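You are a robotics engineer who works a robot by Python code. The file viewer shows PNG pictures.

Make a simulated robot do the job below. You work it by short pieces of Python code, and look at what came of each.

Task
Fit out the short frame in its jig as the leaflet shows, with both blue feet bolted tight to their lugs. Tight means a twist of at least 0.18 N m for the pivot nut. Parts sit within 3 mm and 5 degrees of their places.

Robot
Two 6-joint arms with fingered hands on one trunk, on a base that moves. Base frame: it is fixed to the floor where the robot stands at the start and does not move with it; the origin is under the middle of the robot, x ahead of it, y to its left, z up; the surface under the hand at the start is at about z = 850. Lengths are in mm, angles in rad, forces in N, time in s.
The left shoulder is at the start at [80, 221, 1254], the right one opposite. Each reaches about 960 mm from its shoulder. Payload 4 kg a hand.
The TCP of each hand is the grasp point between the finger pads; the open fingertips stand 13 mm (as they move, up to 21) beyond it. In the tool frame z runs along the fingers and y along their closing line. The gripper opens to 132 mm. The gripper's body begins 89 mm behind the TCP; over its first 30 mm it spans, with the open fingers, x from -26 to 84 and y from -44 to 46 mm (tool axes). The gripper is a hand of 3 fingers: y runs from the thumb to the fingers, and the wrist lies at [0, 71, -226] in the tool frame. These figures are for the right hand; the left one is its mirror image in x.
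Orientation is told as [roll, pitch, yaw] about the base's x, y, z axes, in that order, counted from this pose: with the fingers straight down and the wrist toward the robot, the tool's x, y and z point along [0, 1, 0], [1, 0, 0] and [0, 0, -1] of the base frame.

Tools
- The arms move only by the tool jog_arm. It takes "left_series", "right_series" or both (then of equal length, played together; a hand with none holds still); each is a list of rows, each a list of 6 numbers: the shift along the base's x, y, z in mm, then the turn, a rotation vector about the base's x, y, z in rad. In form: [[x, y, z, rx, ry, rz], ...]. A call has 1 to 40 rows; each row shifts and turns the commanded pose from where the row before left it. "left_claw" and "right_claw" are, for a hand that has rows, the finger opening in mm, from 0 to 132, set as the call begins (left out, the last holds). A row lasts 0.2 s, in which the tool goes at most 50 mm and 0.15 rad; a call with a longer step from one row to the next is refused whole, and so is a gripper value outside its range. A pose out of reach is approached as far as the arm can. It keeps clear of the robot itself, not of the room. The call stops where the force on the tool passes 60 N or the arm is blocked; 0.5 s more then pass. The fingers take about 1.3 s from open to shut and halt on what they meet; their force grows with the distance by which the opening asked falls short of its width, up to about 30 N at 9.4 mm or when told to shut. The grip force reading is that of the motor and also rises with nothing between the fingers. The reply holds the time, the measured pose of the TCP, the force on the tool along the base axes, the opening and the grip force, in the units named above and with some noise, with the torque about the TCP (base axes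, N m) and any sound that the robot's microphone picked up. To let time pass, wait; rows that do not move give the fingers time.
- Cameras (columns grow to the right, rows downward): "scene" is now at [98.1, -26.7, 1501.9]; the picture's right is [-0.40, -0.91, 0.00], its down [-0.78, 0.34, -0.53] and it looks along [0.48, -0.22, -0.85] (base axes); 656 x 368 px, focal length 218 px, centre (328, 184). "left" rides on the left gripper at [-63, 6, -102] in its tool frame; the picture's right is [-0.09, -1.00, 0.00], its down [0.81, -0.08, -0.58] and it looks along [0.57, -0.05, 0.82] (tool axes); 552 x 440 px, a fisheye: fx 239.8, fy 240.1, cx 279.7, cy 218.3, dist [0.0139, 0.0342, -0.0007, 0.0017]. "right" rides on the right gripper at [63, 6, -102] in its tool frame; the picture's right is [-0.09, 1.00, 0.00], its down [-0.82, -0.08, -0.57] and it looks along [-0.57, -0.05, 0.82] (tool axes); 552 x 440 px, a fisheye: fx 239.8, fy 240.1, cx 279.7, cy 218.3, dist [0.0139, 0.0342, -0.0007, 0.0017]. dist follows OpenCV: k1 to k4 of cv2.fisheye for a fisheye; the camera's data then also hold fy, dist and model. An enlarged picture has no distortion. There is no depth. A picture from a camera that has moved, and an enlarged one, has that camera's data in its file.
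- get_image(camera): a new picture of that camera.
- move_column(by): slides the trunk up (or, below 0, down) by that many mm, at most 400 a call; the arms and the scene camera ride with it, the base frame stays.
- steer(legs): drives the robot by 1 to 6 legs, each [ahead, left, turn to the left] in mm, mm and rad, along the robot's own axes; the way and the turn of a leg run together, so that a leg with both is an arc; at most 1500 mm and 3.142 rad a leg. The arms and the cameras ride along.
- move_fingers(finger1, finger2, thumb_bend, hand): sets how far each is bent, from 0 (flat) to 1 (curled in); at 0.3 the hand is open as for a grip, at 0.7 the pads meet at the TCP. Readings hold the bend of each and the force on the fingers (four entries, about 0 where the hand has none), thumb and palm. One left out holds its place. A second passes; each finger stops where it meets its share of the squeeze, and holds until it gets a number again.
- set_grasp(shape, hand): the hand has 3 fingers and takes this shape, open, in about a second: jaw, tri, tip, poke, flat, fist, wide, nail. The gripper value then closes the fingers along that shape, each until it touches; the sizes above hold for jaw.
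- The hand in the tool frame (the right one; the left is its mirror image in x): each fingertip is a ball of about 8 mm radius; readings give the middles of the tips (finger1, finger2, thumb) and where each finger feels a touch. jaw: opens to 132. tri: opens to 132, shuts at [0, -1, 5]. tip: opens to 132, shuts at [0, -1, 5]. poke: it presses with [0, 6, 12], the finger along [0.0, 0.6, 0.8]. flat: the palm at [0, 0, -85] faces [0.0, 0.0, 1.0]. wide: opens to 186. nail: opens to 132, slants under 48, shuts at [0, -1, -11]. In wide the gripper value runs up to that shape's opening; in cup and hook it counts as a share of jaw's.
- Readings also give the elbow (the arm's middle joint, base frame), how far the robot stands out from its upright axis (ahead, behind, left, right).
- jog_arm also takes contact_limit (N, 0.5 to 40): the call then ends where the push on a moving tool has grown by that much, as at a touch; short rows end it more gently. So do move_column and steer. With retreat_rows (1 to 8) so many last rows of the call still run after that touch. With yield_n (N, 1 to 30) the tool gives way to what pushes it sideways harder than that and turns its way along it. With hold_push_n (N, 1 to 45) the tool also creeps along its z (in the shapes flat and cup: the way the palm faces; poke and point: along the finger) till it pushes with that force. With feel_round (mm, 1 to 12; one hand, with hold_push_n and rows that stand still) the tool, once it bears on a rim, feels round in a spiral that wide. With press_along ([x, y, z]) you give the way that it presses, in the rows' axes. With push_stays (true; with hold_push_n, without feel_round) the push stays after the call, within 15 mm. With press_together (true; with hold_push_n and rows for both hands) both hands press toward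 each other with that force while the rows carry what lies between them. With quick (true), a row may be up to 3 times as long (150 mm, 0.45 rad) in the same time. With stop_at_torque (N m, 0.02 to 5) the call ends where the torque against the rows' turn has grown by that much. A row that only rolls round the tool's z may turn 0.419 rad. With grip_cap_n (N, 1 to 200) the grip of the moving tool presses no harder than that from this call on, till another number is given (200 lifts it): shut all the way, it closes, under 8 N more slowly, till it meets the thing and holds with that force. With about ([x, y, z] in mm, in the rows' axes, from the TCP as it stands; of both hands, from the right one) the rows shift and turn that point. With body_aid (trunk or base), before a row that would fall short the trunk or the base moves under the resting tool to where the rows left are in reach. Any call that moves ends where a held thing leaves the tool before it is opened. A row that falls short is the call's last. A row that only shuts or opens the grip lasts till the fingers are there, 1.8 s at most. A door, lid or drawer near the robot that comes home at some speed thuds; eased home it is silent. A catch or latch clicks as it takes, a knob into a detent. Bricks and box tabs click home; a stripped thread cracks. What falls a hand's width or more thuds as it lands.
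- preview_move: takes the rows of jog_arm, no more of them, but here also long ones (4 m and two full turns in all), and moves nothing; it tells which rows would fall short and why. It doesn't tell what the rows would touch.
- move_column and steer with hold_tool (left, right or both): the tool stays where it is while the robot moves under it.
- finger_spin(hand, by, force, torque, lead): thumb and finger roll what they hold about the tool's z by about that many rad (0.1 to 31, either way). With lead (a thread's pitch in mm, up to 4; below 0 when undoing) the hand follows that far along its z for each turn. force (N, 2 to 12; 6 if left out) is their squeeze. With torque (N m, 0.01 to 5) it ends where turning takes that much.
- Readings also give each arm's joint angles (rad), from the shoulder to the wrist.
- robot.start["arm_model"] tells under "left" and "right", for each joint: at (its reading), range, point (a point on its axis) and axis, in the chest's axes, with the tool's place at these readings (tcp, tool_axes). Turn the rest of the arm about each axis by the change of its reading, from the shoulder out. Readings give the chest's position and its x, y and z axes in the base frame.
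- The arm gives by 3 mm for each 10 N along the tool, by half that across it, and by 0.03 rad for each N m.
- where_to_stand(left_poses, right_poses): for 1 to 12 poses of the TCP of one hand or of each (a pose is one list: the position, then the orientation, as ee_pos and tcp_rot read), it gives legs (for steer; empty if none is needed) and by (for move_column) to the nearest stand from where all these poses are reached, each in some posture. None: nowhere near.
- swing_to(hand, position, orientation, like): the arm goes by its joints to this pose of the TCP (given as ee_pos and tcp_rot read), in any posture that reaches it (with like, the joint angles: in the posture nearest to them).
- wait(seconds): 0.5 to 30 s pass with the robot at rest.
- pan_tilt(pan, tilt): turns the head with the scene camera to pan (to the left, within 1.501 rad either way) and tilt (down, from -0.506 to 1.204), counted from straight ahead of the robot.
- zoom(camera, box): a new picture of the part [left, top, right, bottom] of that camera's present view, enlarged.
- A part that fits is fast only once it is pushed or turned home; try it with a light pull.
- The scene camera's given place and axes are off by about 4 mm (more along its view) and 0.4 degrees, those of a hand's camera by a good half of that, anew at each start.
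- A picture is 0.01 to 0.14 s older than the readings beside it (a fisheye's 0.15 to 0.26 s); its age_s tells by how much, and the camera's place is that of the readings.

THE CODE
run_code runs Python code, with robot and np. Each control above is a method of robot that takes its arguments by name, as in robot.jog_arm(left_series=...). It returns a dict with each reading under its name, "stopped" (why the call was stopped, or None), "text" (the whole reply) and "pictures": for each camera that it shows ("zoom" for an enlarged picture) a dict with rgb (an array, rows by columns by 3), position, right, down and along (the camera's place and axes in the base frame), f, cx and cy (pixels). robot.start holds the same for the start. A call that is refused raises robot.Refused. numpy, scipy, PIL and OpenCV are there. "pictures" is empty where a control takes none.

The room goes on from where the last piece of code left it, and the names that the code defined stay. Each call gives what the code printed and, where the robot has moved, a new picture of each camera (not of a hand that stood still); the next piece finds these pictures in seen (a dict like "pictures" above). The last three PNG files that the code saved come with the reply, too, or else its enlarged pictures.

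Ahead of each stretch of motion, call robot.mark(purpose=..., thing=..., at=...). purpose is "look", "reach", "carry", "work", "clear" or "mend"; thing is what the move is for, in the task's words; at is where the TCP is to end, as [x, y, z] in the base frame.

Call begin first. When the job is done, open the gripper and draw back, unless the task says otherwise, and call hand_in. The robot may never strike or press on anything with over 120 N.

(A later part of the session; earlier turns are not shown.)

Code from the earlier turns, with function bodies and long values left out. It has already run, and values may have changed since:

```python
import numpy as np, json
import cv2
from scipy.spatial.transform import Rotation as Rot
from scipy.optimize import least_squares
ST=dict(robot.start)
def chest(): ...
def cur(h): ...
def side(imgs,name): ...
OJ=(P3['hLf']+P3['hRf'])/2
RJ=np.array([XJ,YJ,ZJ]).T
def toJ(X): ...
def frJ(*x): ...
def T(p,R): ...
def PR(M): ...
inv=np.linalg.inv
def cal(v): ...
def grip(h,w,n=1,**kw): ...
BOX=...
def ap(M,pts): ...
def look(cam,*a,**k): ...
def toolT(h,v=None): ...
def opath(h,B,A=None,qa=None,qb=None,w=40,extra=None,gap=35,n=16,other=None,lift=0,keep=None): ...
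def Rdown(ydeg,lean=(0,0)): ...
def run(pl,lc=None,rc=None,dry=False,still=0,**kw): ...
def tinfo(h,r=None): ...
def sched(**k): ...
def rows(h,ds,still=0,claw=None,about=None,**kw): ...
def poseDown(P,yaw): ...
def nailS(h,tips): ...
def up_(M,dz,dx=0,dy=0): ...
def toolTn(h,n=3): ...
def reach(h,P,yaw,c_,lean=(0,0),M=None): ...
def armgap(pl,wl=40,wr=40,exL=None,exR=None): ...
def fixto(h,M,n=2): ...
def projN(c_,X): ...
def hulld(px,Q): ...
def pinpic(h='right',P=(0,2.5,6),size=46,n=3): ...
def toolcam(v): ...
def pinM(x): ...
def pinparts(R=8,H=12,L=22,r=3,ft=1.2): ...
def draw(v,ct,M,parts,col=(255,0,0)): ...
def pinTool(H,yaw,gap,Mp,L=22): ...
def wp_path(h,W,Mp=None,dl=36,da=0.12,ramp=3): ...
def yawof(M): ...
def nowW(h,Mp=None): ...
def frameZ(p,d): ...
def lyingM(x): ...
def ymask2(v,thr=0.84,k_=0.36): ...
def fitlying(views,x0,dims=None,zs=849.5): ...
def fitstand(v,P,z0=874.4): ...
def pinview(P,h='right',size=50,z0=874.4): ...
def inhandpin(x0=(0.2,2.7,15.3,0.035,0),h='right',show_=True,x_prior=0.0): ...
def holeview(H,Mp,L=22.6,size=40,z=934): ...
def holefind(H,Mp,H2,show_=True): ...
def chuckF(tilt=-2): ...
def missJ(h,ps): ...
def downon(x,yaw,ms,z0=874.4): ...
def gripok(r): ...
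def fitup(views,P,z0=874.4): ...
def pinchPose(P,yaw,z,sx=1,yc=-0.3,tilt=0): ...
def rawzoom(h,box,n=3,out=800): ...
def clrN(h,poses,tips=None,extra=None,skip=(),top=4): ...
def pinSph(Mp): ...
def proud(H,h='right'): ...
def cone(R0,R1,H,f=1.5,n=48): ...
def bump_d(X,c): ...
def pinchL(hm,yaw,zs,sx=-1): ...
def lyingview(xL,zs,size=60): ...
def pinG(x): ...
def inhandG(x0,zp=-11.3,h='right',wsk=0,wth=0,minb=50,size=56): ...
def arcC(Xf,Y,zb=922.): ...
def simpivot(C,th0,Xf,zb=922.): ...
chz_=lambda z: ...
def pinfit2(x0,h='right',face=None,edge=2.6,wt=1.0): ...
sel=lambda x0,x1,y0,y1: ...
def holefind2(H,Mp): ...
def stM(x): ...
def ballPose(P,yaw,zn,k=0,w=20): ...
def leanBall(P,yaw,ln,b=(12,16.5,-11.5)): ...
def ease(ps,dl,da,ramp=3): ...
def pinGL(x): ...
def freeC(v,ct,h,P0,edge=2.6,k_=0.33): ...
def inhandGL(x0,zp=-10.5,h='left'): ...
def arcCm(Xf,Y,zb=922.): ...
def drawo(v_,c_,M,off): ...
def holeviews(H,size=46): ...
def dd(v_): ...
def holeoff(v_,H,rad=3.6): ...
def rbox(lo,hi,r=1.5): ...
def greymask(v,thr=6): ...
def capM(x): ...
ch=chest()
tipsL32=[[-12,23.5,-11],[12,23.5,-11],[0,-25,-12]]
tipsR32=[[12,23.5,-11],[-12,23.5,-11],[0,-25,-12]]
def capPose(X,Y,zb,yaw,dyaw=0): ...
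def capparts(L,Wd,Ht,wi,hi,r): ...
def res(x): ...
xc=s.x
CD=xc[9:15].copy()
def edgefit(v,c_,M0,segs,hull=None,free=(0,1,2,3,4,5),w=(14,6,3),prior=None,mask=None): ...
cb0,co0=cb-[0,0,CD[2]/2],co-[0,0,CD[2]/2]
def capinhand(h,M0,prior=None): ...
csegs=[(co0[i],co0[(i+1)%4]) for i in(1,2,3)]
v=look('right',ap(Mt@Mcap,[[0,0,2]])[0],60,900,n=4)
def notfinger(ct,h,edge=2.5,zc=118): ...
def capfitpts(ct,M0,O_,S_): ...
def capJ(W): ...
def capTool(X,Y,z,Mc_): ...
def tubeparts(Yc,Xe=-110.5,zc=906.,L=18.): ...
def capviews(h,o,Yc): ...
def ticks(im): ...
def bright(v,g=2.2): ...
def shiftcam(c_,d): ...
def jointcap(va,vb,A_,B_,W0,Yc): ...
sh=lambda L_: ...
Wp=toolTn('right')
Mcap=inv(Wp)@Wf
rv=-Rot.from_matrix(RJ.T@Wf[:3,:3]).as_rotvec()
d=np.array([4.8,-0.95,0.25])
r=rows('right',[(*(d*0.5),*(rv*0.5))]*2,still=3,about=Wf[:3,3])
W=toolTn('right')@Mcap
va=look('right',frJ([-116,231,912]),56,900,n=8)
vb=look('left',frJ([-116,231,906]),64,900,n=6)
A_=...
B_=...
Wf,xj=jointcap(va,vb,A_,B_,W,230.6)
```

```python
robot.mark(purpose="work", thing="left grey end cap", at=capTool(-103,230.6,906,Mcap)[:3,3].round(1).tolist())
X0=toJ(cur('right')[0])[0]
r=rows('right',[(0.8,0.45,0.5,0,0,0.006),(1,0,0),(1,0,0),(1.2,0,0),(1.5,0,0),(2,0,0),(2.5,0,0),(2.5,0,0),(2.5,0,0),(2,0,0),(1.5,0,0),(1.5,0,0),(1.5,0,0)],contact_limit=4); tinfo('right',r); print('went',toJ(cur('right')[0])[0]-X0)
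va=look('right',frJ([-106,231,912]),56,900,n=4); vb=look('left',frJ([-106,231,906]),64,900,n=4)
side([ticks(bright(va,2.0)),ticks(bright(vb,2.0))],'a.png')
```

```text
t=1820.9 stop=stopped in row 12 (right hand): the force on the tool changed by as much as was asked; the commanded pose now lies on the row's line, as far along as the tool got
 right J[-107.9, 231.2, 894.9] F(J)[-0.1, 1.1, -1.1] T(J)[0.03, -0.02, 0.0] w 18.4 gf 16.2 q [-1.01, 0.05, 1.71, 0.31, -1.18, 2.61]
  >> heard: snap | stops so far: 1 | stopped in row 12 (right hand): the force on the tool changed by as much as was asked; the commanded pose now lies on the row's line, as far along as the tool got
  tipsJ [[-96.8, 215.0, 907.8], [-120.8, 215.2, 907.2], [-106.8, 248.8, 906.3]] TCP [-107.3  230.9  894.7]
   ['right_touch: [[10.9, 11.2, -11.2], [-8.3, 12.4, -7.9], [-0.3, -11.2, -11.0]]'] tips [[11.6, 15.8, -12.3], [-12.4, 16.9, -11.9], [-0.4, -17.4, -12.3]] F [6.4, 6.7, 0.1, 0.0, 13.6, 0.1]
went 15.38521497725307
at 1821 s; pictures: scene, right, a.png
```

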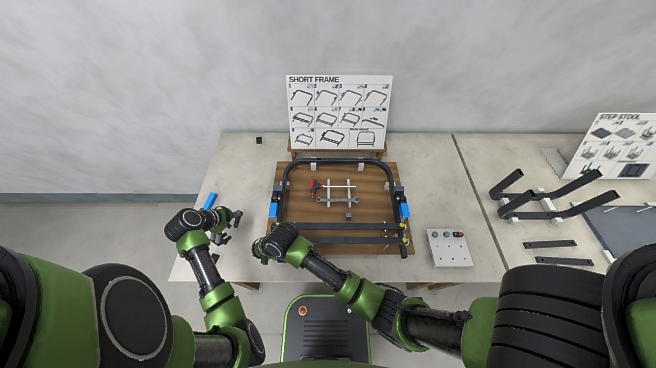

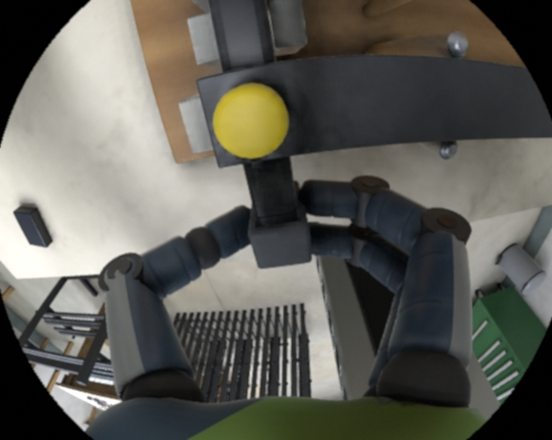

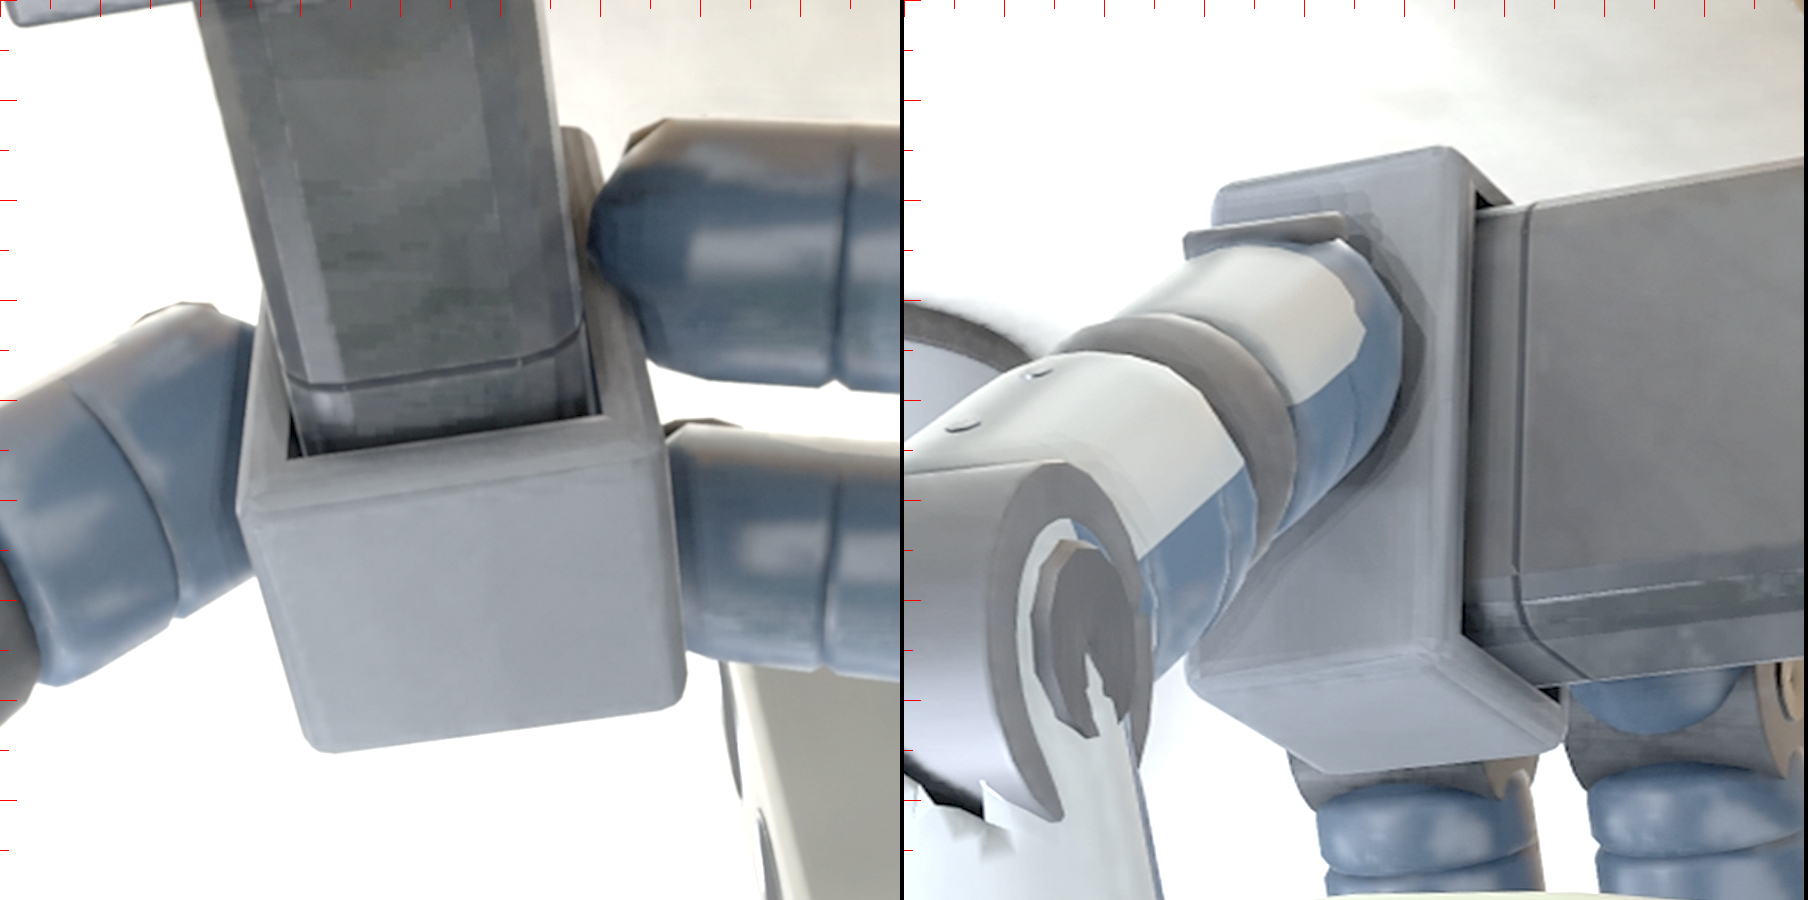

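```python
ct=toolcam(v); Mold=capfitpts(ct,Mcap,[(320,204),(555,164),(634,437),(325,484)],[(284,215),(280,370),(277,530),(305,635),(337,752),(360,769),(530,741),(695,714),(709,690),(702,575),(693,465),(660,360),(597,175),(572,153),(440,174),(303,196)])
for dp in(12,14,16,17): print(dp,projN(ct,ap(Mold,co0[:2]-[dp,0,0])).round().tolist())
c2=shiftcam(cal(vb),xj[9:12]); tb=tubeparts(230.6,L=45)@RJ.T+OJ; im=bright(vb,2.0).copy()
for P_,col in((ap(T(frJ([-110.5+14-CD[0]/2,230.6,906]),RJ),cb0),(255,0,0)),(ap(T(frJ([-110.5+14-CD[0]/2,230.6,906]),RJ),co0),(255,0,0)),(tb,(0,200,0))): cv2.polylines(im,[np.round((cv2.convexHull(projN(c2,P_).astype(np.float32))[:,0]-0.5)*8).astype(np.int32)],True,col,1,cv2.LINE_AA,3)
side([im],'a.png'); capJ(toolTn('right')@Mcap); print(toJ(chest()[0]))
```

```text
rms 2.28
12 [[349.0, 346.0], [572.0, 310.0]]
14 [[354.0, 368.0], [575.0, 332.0]]
16 [[358.0, 390.0], [577.0, 355.0]]
17 [[361.0, 401.0], [578.0, 365.0]]
  cap J [-107.89  231.14  908.05] turn [ 0.1 -0.2 -0.2]
[-404.05   51.93 1467.3 ]
at 1821 s; pictures: a.png
```

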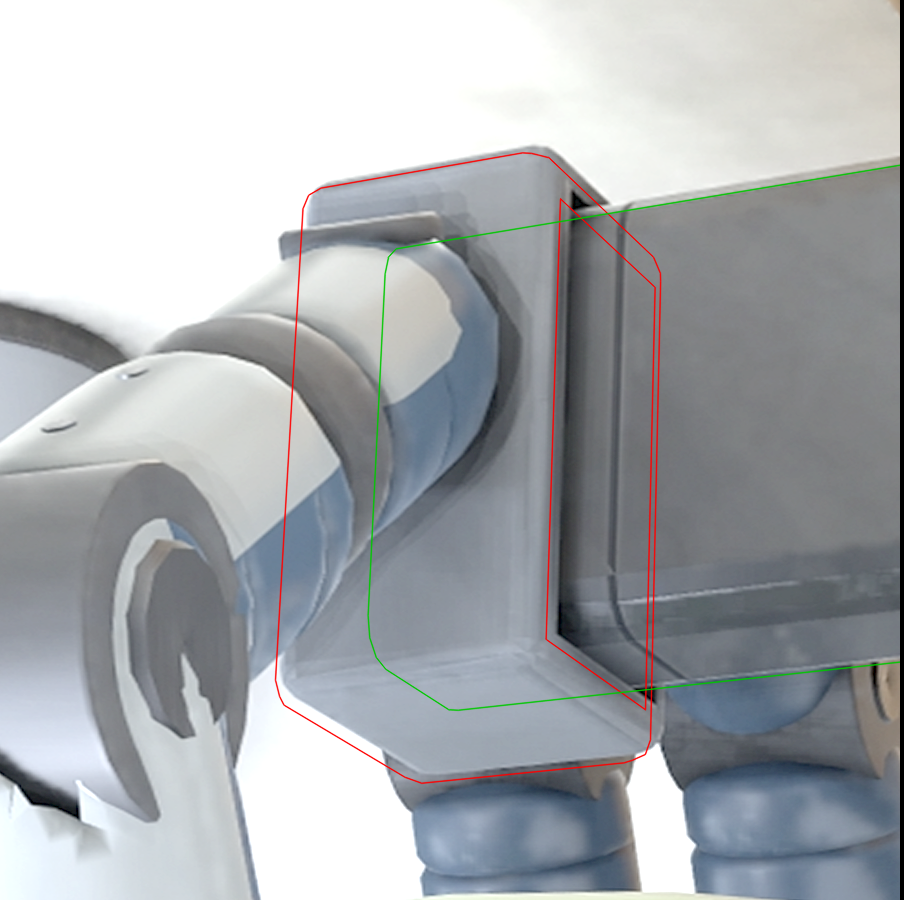

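```python
r=rows('right',[(-0.7,0,0)]*6,contact_limit=2.5); tinfo('right',r)
vb2=look('left',frJ([-106,231,906]),64,900,n=4); side([bright(vb,2.0),bright(vb2,2.0)],'a.png')
```

```text
t=1822.1 stop=stopped in row 4 (right hand): the force on the tool changed by as much as was asked; the commanded pose now lies on the row's line, as far along as the tool got
 right J[-108.3, 231.3, 892.6] F(J)[-0.6, -0.3, -0.9] T(J)[0.0, -0.02, -0.02] w 18.4 gf 16.0 q [-1.01, 0.05, 1.71, 0.31, -1.18, 2.61]
  >> stops so far: 1 | stopped in row 4 (right hand): the force on the tool changed by as much as was asked; the commanded pose now lies on the row's line, as far along as the tool got
  tipsJ [[-97.3, 215.1, 906.1], [-121.3, 215.3, 905.5], [-106.4, 249.5, 903.9]] TCP [-107.9  230.9  893. ]
   ['right_touch: [[10.9, 11.0, -12.4], [-6.0, 11.9, -6.7], [-0.6, -10.9, -11.5]]'] tips [[11.6, 15.8, -12.3], [-12.4, 16.9, -11.9], [0.5, -18.1, -11.6]] F [6.5, 6.9, 0.1, 0.0, 13.1, 0.0]
at 1822 s; pictures: scene, a.png
```

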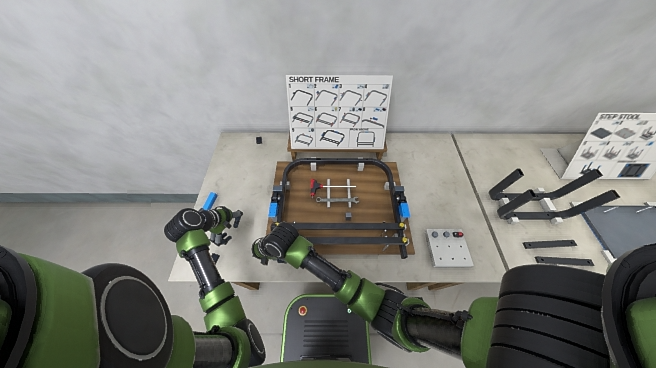

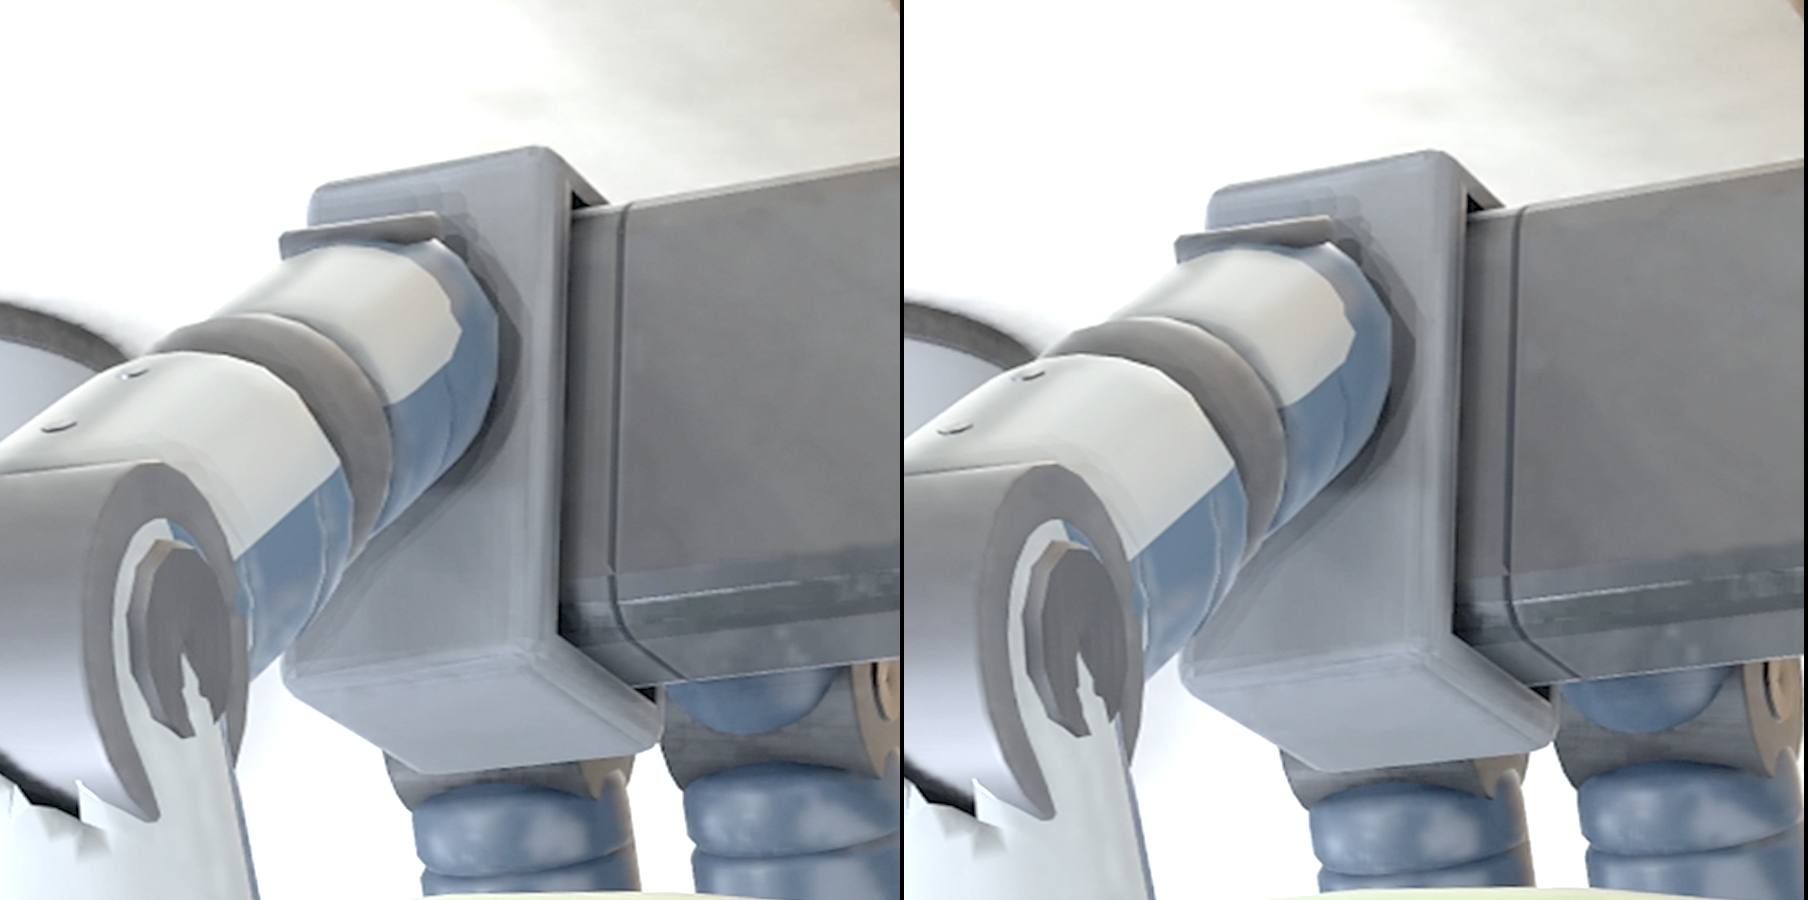

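```python
BOX['capL']=([-117,219,886],[-96,242,926])
MwR=poseDown([-15,-405,922],210); m,qbR=reach('right',None,210,ch,M=MwR); print(m)
p0,Rc=cur('right'); psR=ease([(p0,Rc)]+opath('right',PR(MwR),A=(p0+RJ@[-3,0,46],Rc),qb=np.array(qbR),w=32,gap=45,lift=40),38,0.12,3)
MgL=capPose(xc[3]-0.4,xc[4]-0.3,882,90,-0.4); m,qbL=reach('left',None,90,ch,M=up_(MgL,75)); print(m)
p1,Rl=cur('left'); psL=ease(opath('left',PR(up_(MgL,75)),qb=np.array(qbL),w=30,gap=40,lift=50)+[PR(up_(MgL,40))],34,0.12,3)
print(len(psR),len(psL)); print([toJ(p).round().tolist() for p,_ in psR[::3]]); print([toJ(p).round().tolist() for p,_ in psL[::3]])
pl=sched(right=(psR,1),left=(psL,9)); clrN('right',psR[3:],tipsR32); clrN('left',psL,tipsL32); print(armgap(pl)); run(pl,dry=True)
```

```text
0.37
0.54
24 20
[[-108.0, 231.0, 893.0], [-111.0, 224.0, 943.0], [-97.0, 125.0, 987.0], [-74.0, 21.0, 1008.0], [-53.0, -85.0, 1017.0], [-38.0, -193.0, 1013.0], [-29.0, -299.0, 990.0], [-18.0, -383.0, 938.0]]
[[-16.0, 406.0, 905.0], [6.0, 374.0, 939.0], [43.0, 300.0, 996.0], [68.0, 203.0, 1007.0], [78.0, 104.0, 990.0], [71.0, 6.0, 963.0], [59.0, -39.0, 919.0]]
 clear right [('capL', (17.7, 0, 58)), ('tubeL', (21.4, 0, 58)), ('bar2', (29.2, 0, 54)), ('bumpers', (31.4, 20, 54))]
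 clear left [('capR', (12.4, 19, 54)), ('bar1', (25.5, 19, 19)), ('board', (48.9, 19, 53)), ('footL', (49.1, 6, 58))]
[73, 73, 70, 65, 67, 90, 119, 152, 186, 220, 254, 285, 294, 295, 294, 293, 291, 290, 288, 288, 289, 291, 291, 288, 281, 269, 259, 258, 258]
 right: 28 rows, ik err 0.0000, margins [0.85 0.23 0.19 2.18 0.22 0.36], end q [ 0.82 -0.02  0.    1.87  0.68 -1.64  1.92], elbow zmin 1091
 left: 28 rows, ik err 0.0000, margins [1.27 0.26 0.4  2.19 0.39 0.8 ], end q [-0.55  0.2   0.    1.56  0.59 -1.39  2.12], elbow zmin 1091
every row is in reach
at 1822 s; pictures: scene
```

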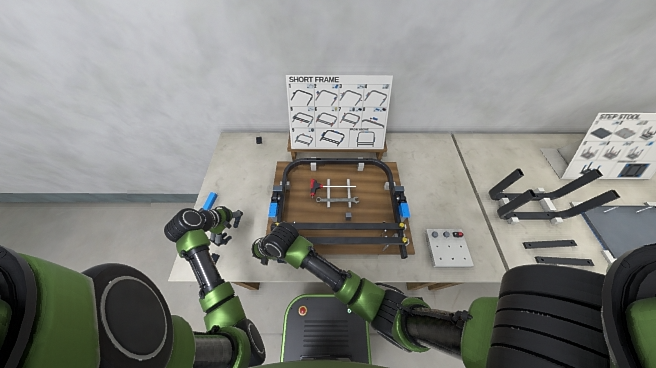

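```python
robot.mark(purpose="clear", thing="left grey end cap", at=MwR[:3,3].round(1).tolist())
r=grip('right',31,1)
robot.mark(purpose="reach", thing="right grey end cap", at=MgL[:3,3].round(1).tolist())
pl=sched(right=(psR,0),left=(psL,6)); print(min(armgap(pl)))
r=run(pl,still=3); ms=missJ('left',psL); tinfo('left',r)
Mc0=inv(toolT('left'))@up_(capM([xc[3]-0.4,xc[4]-0.3,xc[5]]),CD[2]/2)
def notfinger(ct,h,edge=2.5,zc=118):
    S=nailS(h,ST[h+'_fingertips'])[:42]; q=projN(ct,S[:,:3]); dist=np.linalg.norm(S[:,:3]-ct['position'],axis=1); rad=(S[:,3]+edge)*ct['f']/dist
    return lambda p,P:(np.linalg.norm(q-p,axis=1)>rad).all()
Mt=toolT('left'); v=look('left',ap(Mt@Mc0,[[0,0,2]])[0],64,900,n=4); W0_=up_(capM([xc[3]-0.4,xc[4]-0.3,xc[5]]),CD[2]/2)
Wc,Q,e=edgefit(v,cal(v),W0_,csegs,cb0,free=(0,1,5),w=(22,8,3),mask=notfinger(toolcam(v),'left')); capJ(Wc); o=draw(v,cal(v),Wc,[cb0,co0])
for p in Q: cv2.circle(o,(int(p[0]),int(p[1])),2,(0,255,0),-1)
vl=look('right',frJ([-105,-231,905]),70,900,n=4)
side([o,draw(vl,cal(vl),T(OJ,RJ),[tubeparts(-230.6)])],'a.png')
```

```text
t=1823.3 stop=None
 right J[-108.0, 231.5, 893.1] F(J)[-0.1, -0.5, 0.2] T(J)[0.02, -0.01, -0.01] w 31.0 gf 0.1 q [-1.01, 0.05, 1.71, 0.31, -1.18, 2.61]
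  >> stops so far: 1
  tips [[11.3, 23.3, -10.8], [-11.9, 22.9, -11.5], [-1.2, -24.3, -12.2]] forces [0.0, 0.0, 0.0, 0.0, 0.1, 0.0]
65
 right: 25 rows, ik err 0.0000, margins [0.85 0.23 0.19 2.18 0.22 0.36], end q [ 0.82 -0.02  0.    1.87  0.68 -1.64  1.92], elbow zmin 1091
 left: 25 rows, ik err 0.0000, margins [1.27 0.26 0.4  2.19 0.39 0.8 ], end q [-0.55  0.2   0.    1.56  0.59 -1.39  2.12], elbow zmin 1091
t=1829.7 stop=None
 left J[60.6, -39.7, 911.5] F(J)[0.3, -0.5, -0.3] T(J)[0.03, -0.02, 0.02] w 30.0 gf 0.1 q [-0.56, 0.19, 1.58, 0.59, -1.4, 2.13]
 right J[-15.4, -405.1, 921.6] F(J)[0.0, -0.1, 0.3] T(J)[-0.01, -0.0, 0.01] w 31.0 gf 0.0 q [0.83, -0.03, 1.88, 0.69, -1.65, 1.91]
  >> stops so far: 1
  right J [ -15.4 -405.1  921.6]  miss(J) [-0.4 -0.1 -0.4] rot miss [ 1. -5.  7.]
  left J [ 60.6 -39.7 911.5]  miss(J) [ 2.  -0.9  1. ] rot miss [ 0.  2. -1.]
  tipsJ [[72.2, -16.9, 922.0], [47.9, -16.8, 922.6], [60.6, -63.1, 923.0]] TCP [ 60.3 -39.7 911.1]
   [] tips [[-11.6, 22.9, -11.0], [12.7, 22.8, -11.5], [-0.4, -23.4, -11.9]] F [0.0, 0.0, 0.1, 0.1, 0.0, 0.0]
  cap J [ 60.1  -38.34 880.92] turn [ 0.   0.  -0.1]
at 1830 s; pictures: scene, right, left, a.png
```

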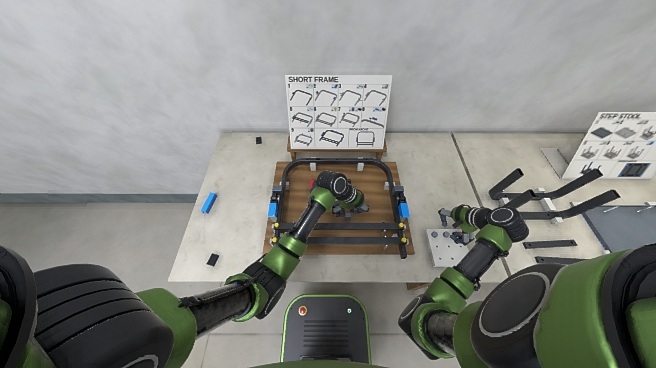

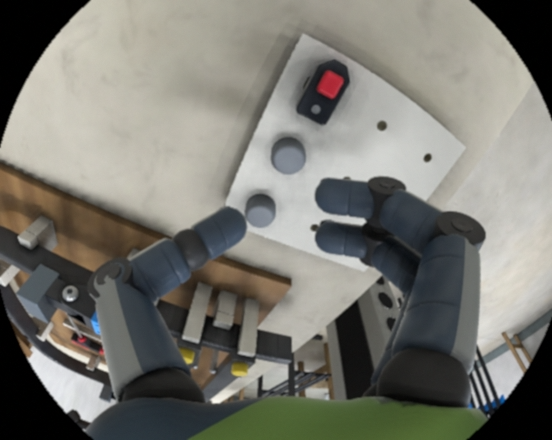

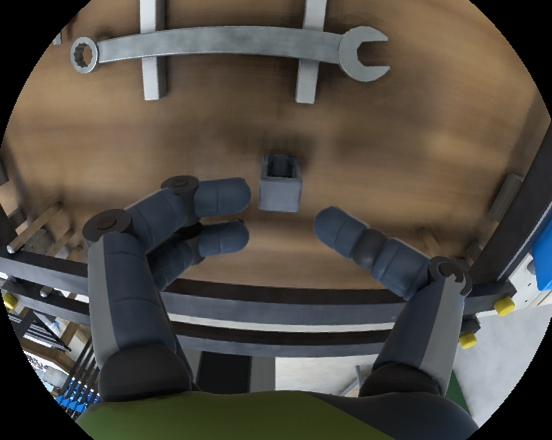

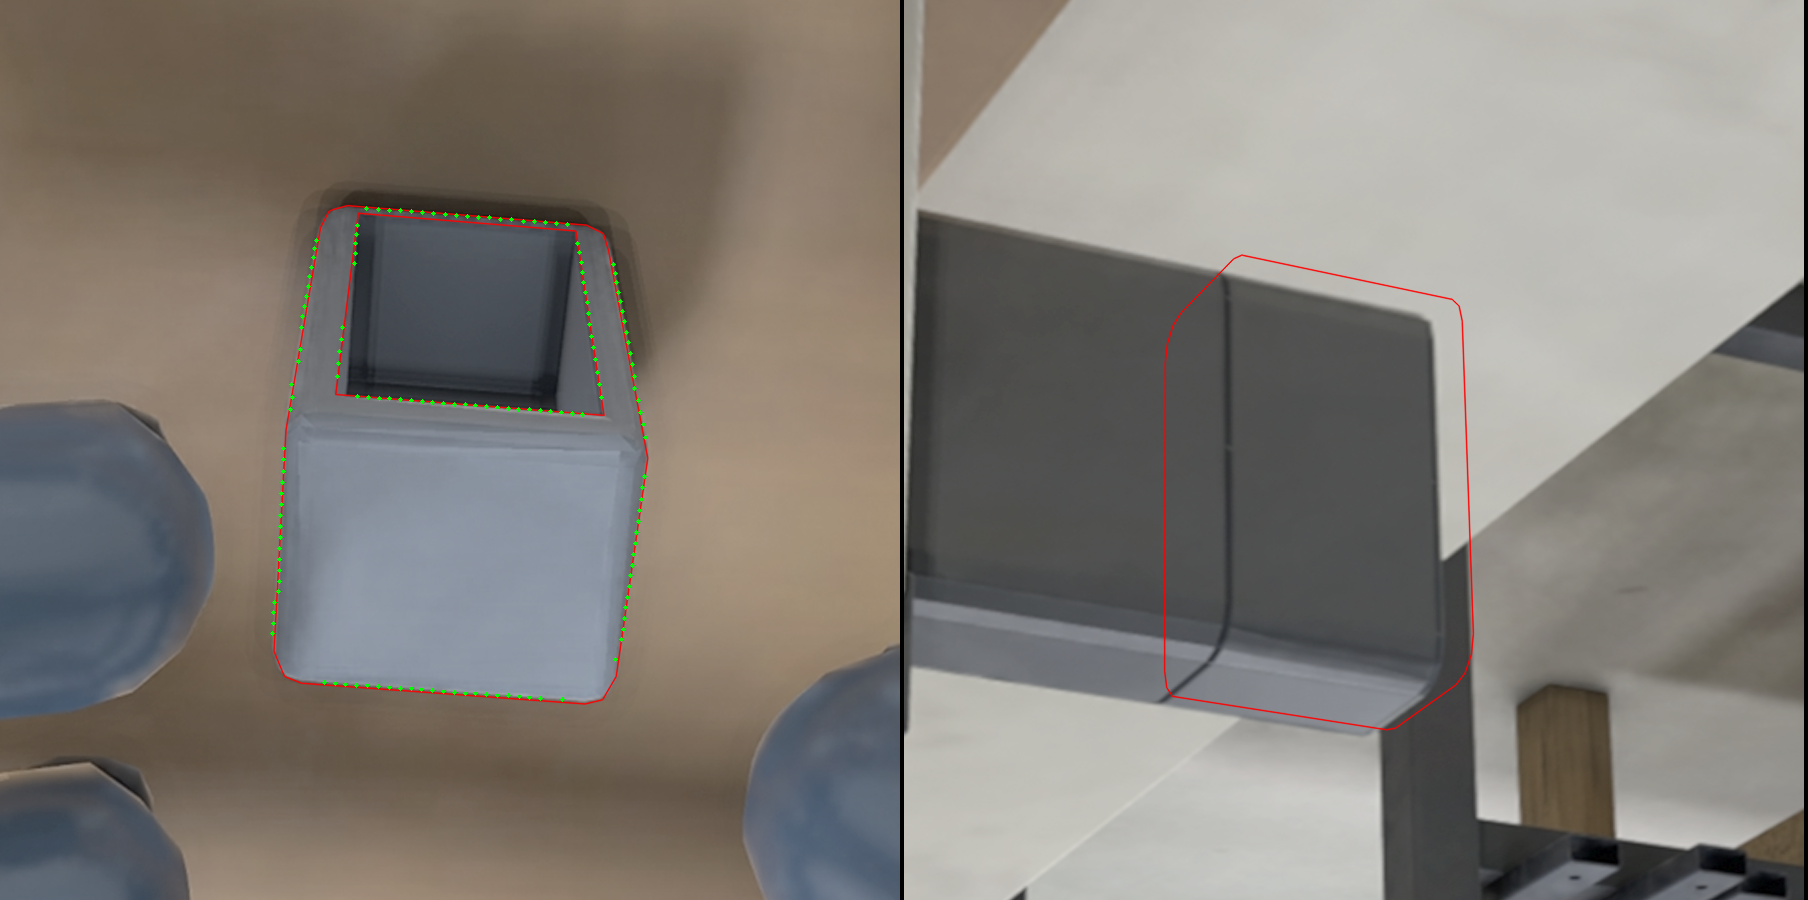

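```python
Pc=toJ(Wc[:3,3]); MgL=capPose(Pc[0],Pc[1],882,90,-0.1); e,rv=fixto('left',MgL); d=e+0.6*ms*[1,1,0]
r=rows('left',[(d[0]*.4,d[1]*.4,d[2]*.12,*(rv/2)),(d[0]*.4,d[1]*.4,d[2]*.24,*(rv/2)),(d[0]*.2,d[1]*.2,d[2]*.28),(0,0,d[2]*.24),(0,0,d[2]*.12)],still=3); tinfo('left',r)
Mt=toolT('left'); v=look('left',Wc[:3,3],60,900,n=3); Mt=toolT('left',v)
Wc,Q,e=edgefit(v,cal(v),Wc,csegs,cb0,free=(0,1,5),w=(18,8,3),mask=notfinger(toolcam(v),'left')); capJ(Wc); o=draw(v,cal(v),Wc,[cb0,co0]); Mc0=inv(Mt)@Wc; print(Mc0[:3,3].round(2))
side([o],'a.png')
```

```text
to go [ -0.3   2.  -40.7] [ 0. -2.  7.]
t=1831.3 stop=None
 left J[60.3, -39.6, 869.8] F(J)[-0.7, 0.6, -0.6] T(J)[-0.03, 0.01, -0.01] w 30.0 gf 0.1 q [-0.56, 0.19, 1.46, 0.6, -1.29, 2.06]
  >> stops so far: 1
  tipsJ [[72.1, -16.6, 880.5], [47.8, -16.7, 881.0], [60.8, -62.9, 881.3]] TCP [ 60.5 -39.5 869.5]
   [] tips [[-11.6, 22.9, -11.0], [12.7, 22.8, -11.5], [-0.4, -23.4, -11.9]] F [0.0, 0.0, 0.0, 0.0, 0.1, 0.0]
  cap J [ 59.39 -37.72 880.92] turn [ 0.  0. -0.]
[  1.05   1.77 -11.46]
at 1831 s; pictures: scene, left, a.png
```

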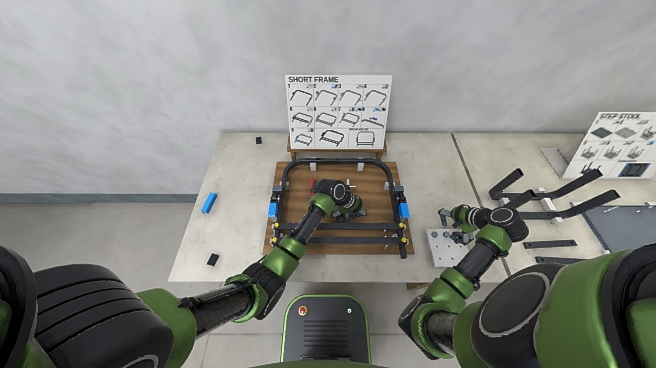

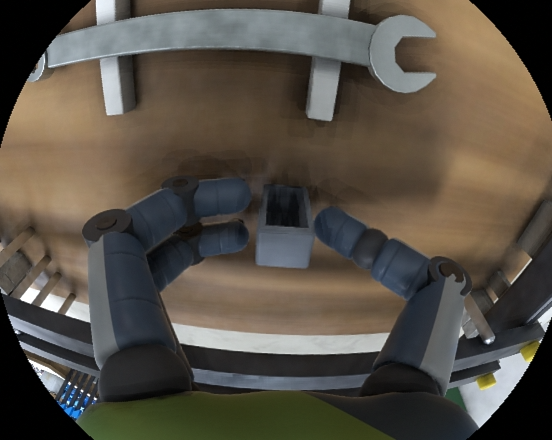

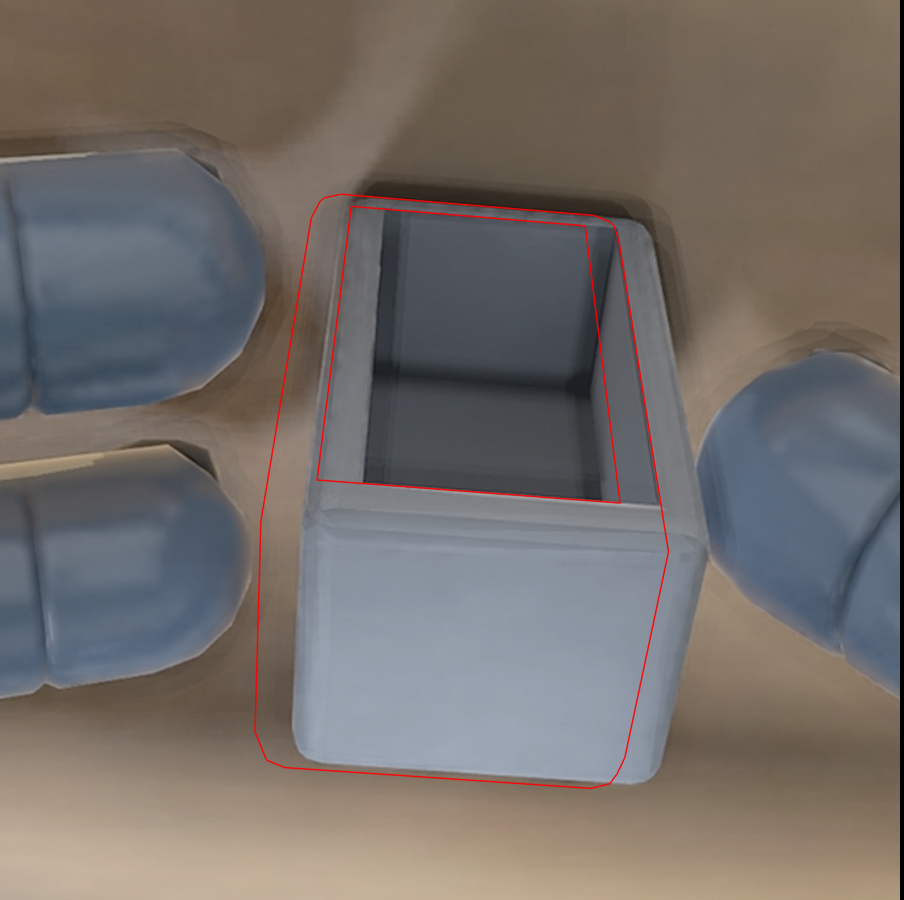

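```python
r=rows('left',[(-0.7,0,0),(0,0,0),(0,0,0)],claw=0,grip_cap_n=7); r=grip('left',0,1); tinfo('left',r)
r=grip('left',0,2,grip_cap_n=16); tinfo('left',r)
```

```text
t=1832.7 stop=None
 left J[60.4, -39.7, 869.8] F(J)[0.3, -0.2, -0.2] T(J)[-0.01, 0.03, -0.02] w 19.9 gf 7.6 q [-0.56, 0.19, 1.46, 0.6, -1.29, 2.06]
  >> stops so far: 1
t=1833.0 stop=None
 left J[60.4, -39.7, 869.8] F(J)[0.7, 0.4, 0.3] T(J)[0.0, -0.02, 0.01] w 19.9 gf 7.3 q [-0.56, 0.19, 1.46, 0.6, -1.29, 2.06]
  >> stops so far: 1
  tips [[-11.7, 16.6, -11.0], [12.1, 16.7, -11.3], [-0.6, -18.1, -13.3]] forces [2.6, 2.7, 0.0, 0.1, 5.1, 0.1]
  tipsJ [[72.2, -23.0, 880.5], [48.4, -22.9, 880.8], [61.0, -57.7, 882.7]] TCP [ 60.5 -39.5 869.5]
   ['left_touch: [[-10.4, 11.2, -11.1], [10.0, 11.5, -10.6], [0.1, -12.1, -13.2]]'] tips [[-11.7, 16.6, -11.0], [12.1, 16.7, -11.3], [-0.6, -18.1, -13.3]] F [2.6, 2.7, 0.0, 0.1, 5.1, 0.1]
t=1833.6 stop=None
 left J[60.4, -39.7, 869.8] F(J)[-0.5, 0.3, -0.3] T(J)[0.0, 0.04, 0.02] w 19.5 gf 15.8 q [-0.56, 0.19, 1.46, 0.6, -1.29, 2.06]
  >> stops so far: 1
  tips [[-11.7, 16.6, -11.0], [12.1, 16.7, -11.3], [0.0, -17.0, -12.7]] forces [6.2, 6.3, 0.0, 0.0, 12.5, 0.1]
  tipsJ [[72.2, -23.0, 880.5], [48.4, -22.9, 880.8], [60.4, -56.6, 882.1]] TCP [ 60.5 -39.5 869.5]
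   ['left_touch: [[-8.9, 11.5, -12.0], [11.6, 10.8, -10.7], [-0.1, -10.8, -13.3]]'] tips [[-11.7, 16.6, -11.0], [12.1, 16.7, -11.3], [0.0, -17.0, -12.7]] F [6.2, 6.3, 0.0, 0.0, 12.5, 0.1]
at 1834 s; pictures: scene, left
```

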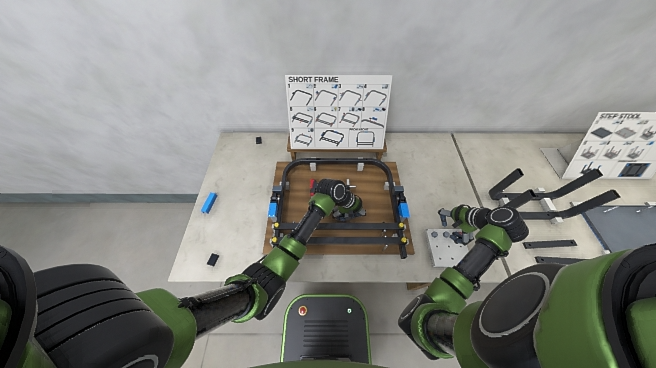

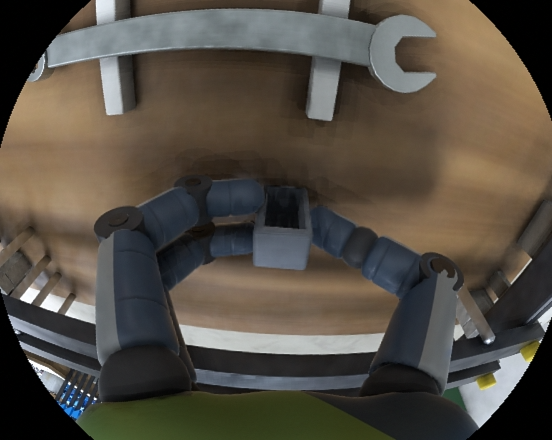

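```python
BOX.pop('capR')
Mt=toolT('left'); v=look('left',Wc[:3,3],60,900,n=4); Mt=toolT('left',v); ct=toolcam(v)
Mi=Mc0.copy(); Mi[:3,3]=[0.9,0,-11.7]
side([ticks(draw(v,ct,Mi,[cb0,co0])),ticks(bright(v,1.5))],'a.png')
```

```text
at 1834 s; pictures: a.png
```

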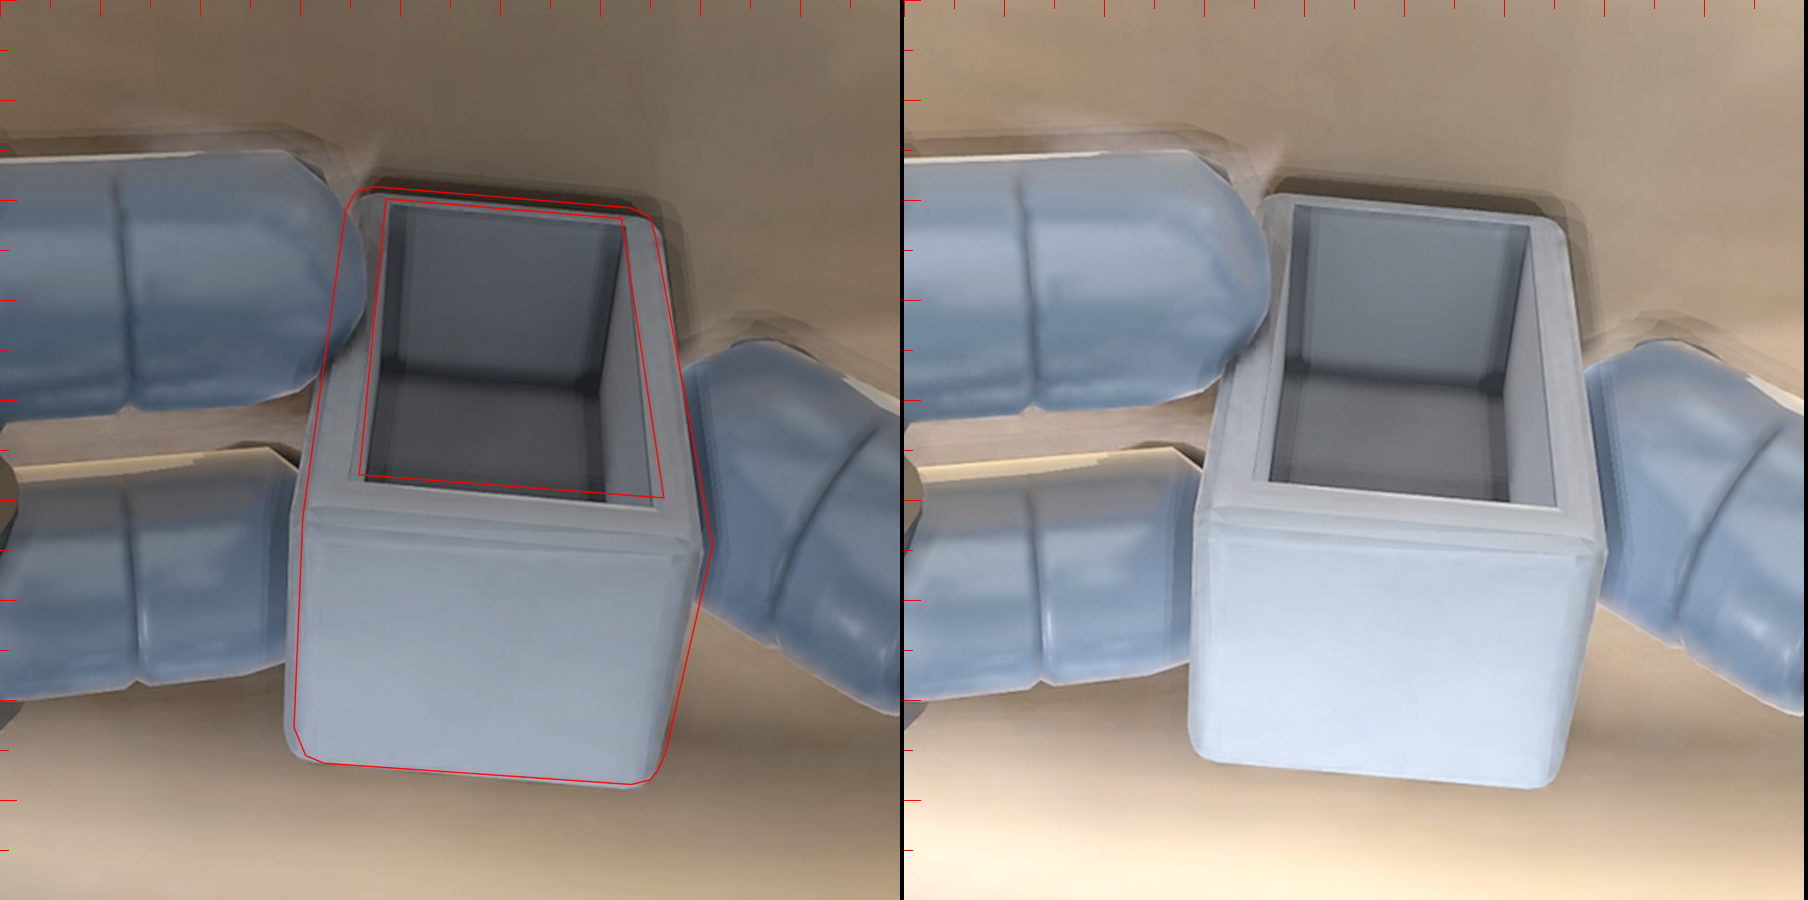

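```python
CD[2]=39.0; cb,co=capparts(*CD); cb0,co0=cb-[0,0,CD[2]/2],co-[0,0,CD[2]/2]; csegs=[(co0[i],co0[(i+1)%4]) for i in(1,2,3)]
Mcap=capfitpts(ct,Mi,[(391,205),(625,226),(655,508),(349,481)],[(380,193),(510,204),(640,217),(662,238),(681,375),(703,550),(682,660),(657,772),(630,788),(470,776),(312,761),(285,730),(288,620),(292,515),(320,380)])
print(Mcap[:3,3].round(2)); capJ(Mt@Mcap)
MG_=Mcap@T([0,0,0],Rot.from_matrix(RJ.T@Rdown(90)).as_matrix()); W0=nowW('left',MG_); print(W0)
psL=wp_path('left',[W0,W0+[0,0,30,0],[52,-46,968,90],[-10,-110,1000,90],[-90,-190,992,90],[-127,-226,950,90],[-127,-230.6,906,90]],MG_,dl=26,ramp=3)
capS=np.c_[ap(Mcap,[[x,y,z] for x in(-6,6) for y in(-7,7) for z in(-16,0,16)]),[5]*12]
print(len(psL)); cl=clrN('left',psL[2:],extra=capS,top=5); g=min(armgap(sched(left=(psL,0),right=([cur('right')],0)))); print(g)
assert cl>1 and g>25
robot.mark(purpose="carry", thing="right grey end cap", at=capTool(-106.5,-230.6,906,Mcap)[:3,3].round(1).tolist())
r=run({'left':psL},still=3); tinfo('left',r); ms=missJ('left',psL); W=toolTn('left')@Mcap; capJ(W)
va=look('left',frJ([-117,-231,912]),56,900,n=8); vb=look('right',frJ([-114,-231,906]),64,900,n=6)
side([ticks(bright(va,2.4)),ticks(bright(vb,2.2))],'a.png')
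```

```text
rms 1.42
[  0.89   0.01 -12.45]
  cap J [ 59.57 -39.56 881.91] turn [-1.7 -0.1  0.5]
[ 59.57 -39.56 881.91  90.46]
20
 clear left [('tubeR', (1.4, 17, 0)), ('board', (18.4, 0, 62)), ('bar1', (24.4, 0, 24)), ('table', (29.4, 0, 62)), ('pinsR', (30.4, 17, 10))]
23
Traceback (most recent call last):
  File "code618", line 8, in <module>
    assert cl>1 and g>25
           ^^^^^^^^^^^^^
AssertionError
at 1834 s; pictures: none, as the robot has not moved
```

```python
psL=wp_path('left',[W0,W0+[0,0,30,0],[52,-46,968,90],[-10,-110,1000,90],[-94,-190,992,90],[-131,-226,950,90],[-127.5,-230.6,906,90]],MG_,dl=26,ramp=3)
cl=clrN('left',psL[2:],extra=capS,top=3); g=min(armgap(sched(left=(psL,0),right=([cur('right')],0)))); print(g)
assert cl>2.5 and g>18
robot.mark(purpose="carry", thing="right grey end cap", at=capTool(-106.5,-230.6,906,Mcap)[:3,3].round(1).tolist())
r=run({'left':psL},still=3); tinfo('left',r); ms=missJ('left',psL); W=toolTn('left')@Mcap; capJ(W)
va=look('left',frJ([-117,-231,912]),56,900,n=8); vb=look('right',frJ([-114,-231,906]),64,900,n=6)
side([ticks(bright(va,2.4)),ticks(bright(vb,2.2))],'a.png')
```

```text
clear left [('tubeR', (1.6, 17, 0)), ('board', (18.6, 0, 62)), ('bar1', (24.4, 0, 24))]
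20
Traceback (most recent call last):
  File "code619", line 3, in <module>
    assert cl>2.5 and g>18
           ^^^^^^^^^^^^^^^
AssertionError
at 1834 s; pictures: none, as the robot has not moved
```

```python
psL=wp_path('left',[W0,W0+[0,0,30,0],[52,-46,968,90],[-10,-110,1000,90],[-92,-190,992,90],[-130,-226,950,90],[-128.5,-230.4,906,90]],MG_,dl=26,ramp=3)
print([toJ(ap(T(*p),[Mcap[:3,3]])[0]).round(1).tolist() for p in psL[-6:]]); cl=clrN('left',psL[2:],extra=capS,top=3); assert cl>1.5
robot.mark(purpose="carry", thing="right grey end cap", at=capTool(-106.5,-230.6,906,Mcap)[:3,3].round(1).tolist())
r=run({'left':psL},still=3); tinfo('left',r); ms=missJ('left',psL); W=toolTn('left')@Mcap; capJ(W)
va=look('left',frJ([-117,-231,912]),56,900,n=8); vb=look('right',frJ([-114,-231,906]),64,900,n=6)
side([ticks(bright(va,2.4)),ticks(bright(vb,2.2))],'a.png')
```

```text
[[-108.6, -205.0, 983.7], [-123.8, -218.6, 967.7], [-130.1, -227.2, 945.0], [-129.8, -229.7, 925.7], [-129.1, -230.5, 912.7], [-128.6, -230.6, 906.3]]
 clear left [('tubeR', (2.3, 17, 0)), ('board', (18.5, 0, 62)), ('bar1', (24.4, 0, 24))]
 left: 19 rows, ik err 0.0000, margins [0.72 0.66 0.79 2.26 0.49 0.31], end q [-1.14  0.27  0.    1.43  0.3  -1.1   2.65], elbow zmin 1107
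t=1838.1 stop=None
 left J[-127.0, -228.6, 893.3] F(J)[-0.3, 0.6, -0.6] T(J)[0.02, -0.02, 0.01] w 19.6 gf 16.1 q [-1.14, 0.26, 1.44, 0.3, -1.1, 2.65]
  >> stops so far: 1
  left J [-127.  -228.6  893.3]  miss(J) [ 0.7  1.5 -0.6] rot miss [-3. -1. -2.]
  tipsJ [[-115.3, -212.5, 905.7], [-139.5, -212.2, 905.7], [-127.5, -246.5, 905.4]] TCP [-127.3 -229.1  893.2]
   ['left_touch: [[-8.5, 11.3, -12.1], [11.5, 10.6, -11.8], [0.3, -10.6, -12.5]]'] tips [[-11.9, 17.1, -11.9], [12.3, 17.2, -12.0], [0.0, -17.0, -12.7]] F [6.4, 6.4, 0.0, 0.0, 12.7, 0.1]
  cap J [-128.22 -229.48  905.67] turn [-0.1 -0.1 -0.1]
at 1838 s; pictures: scene, left, a.png
```

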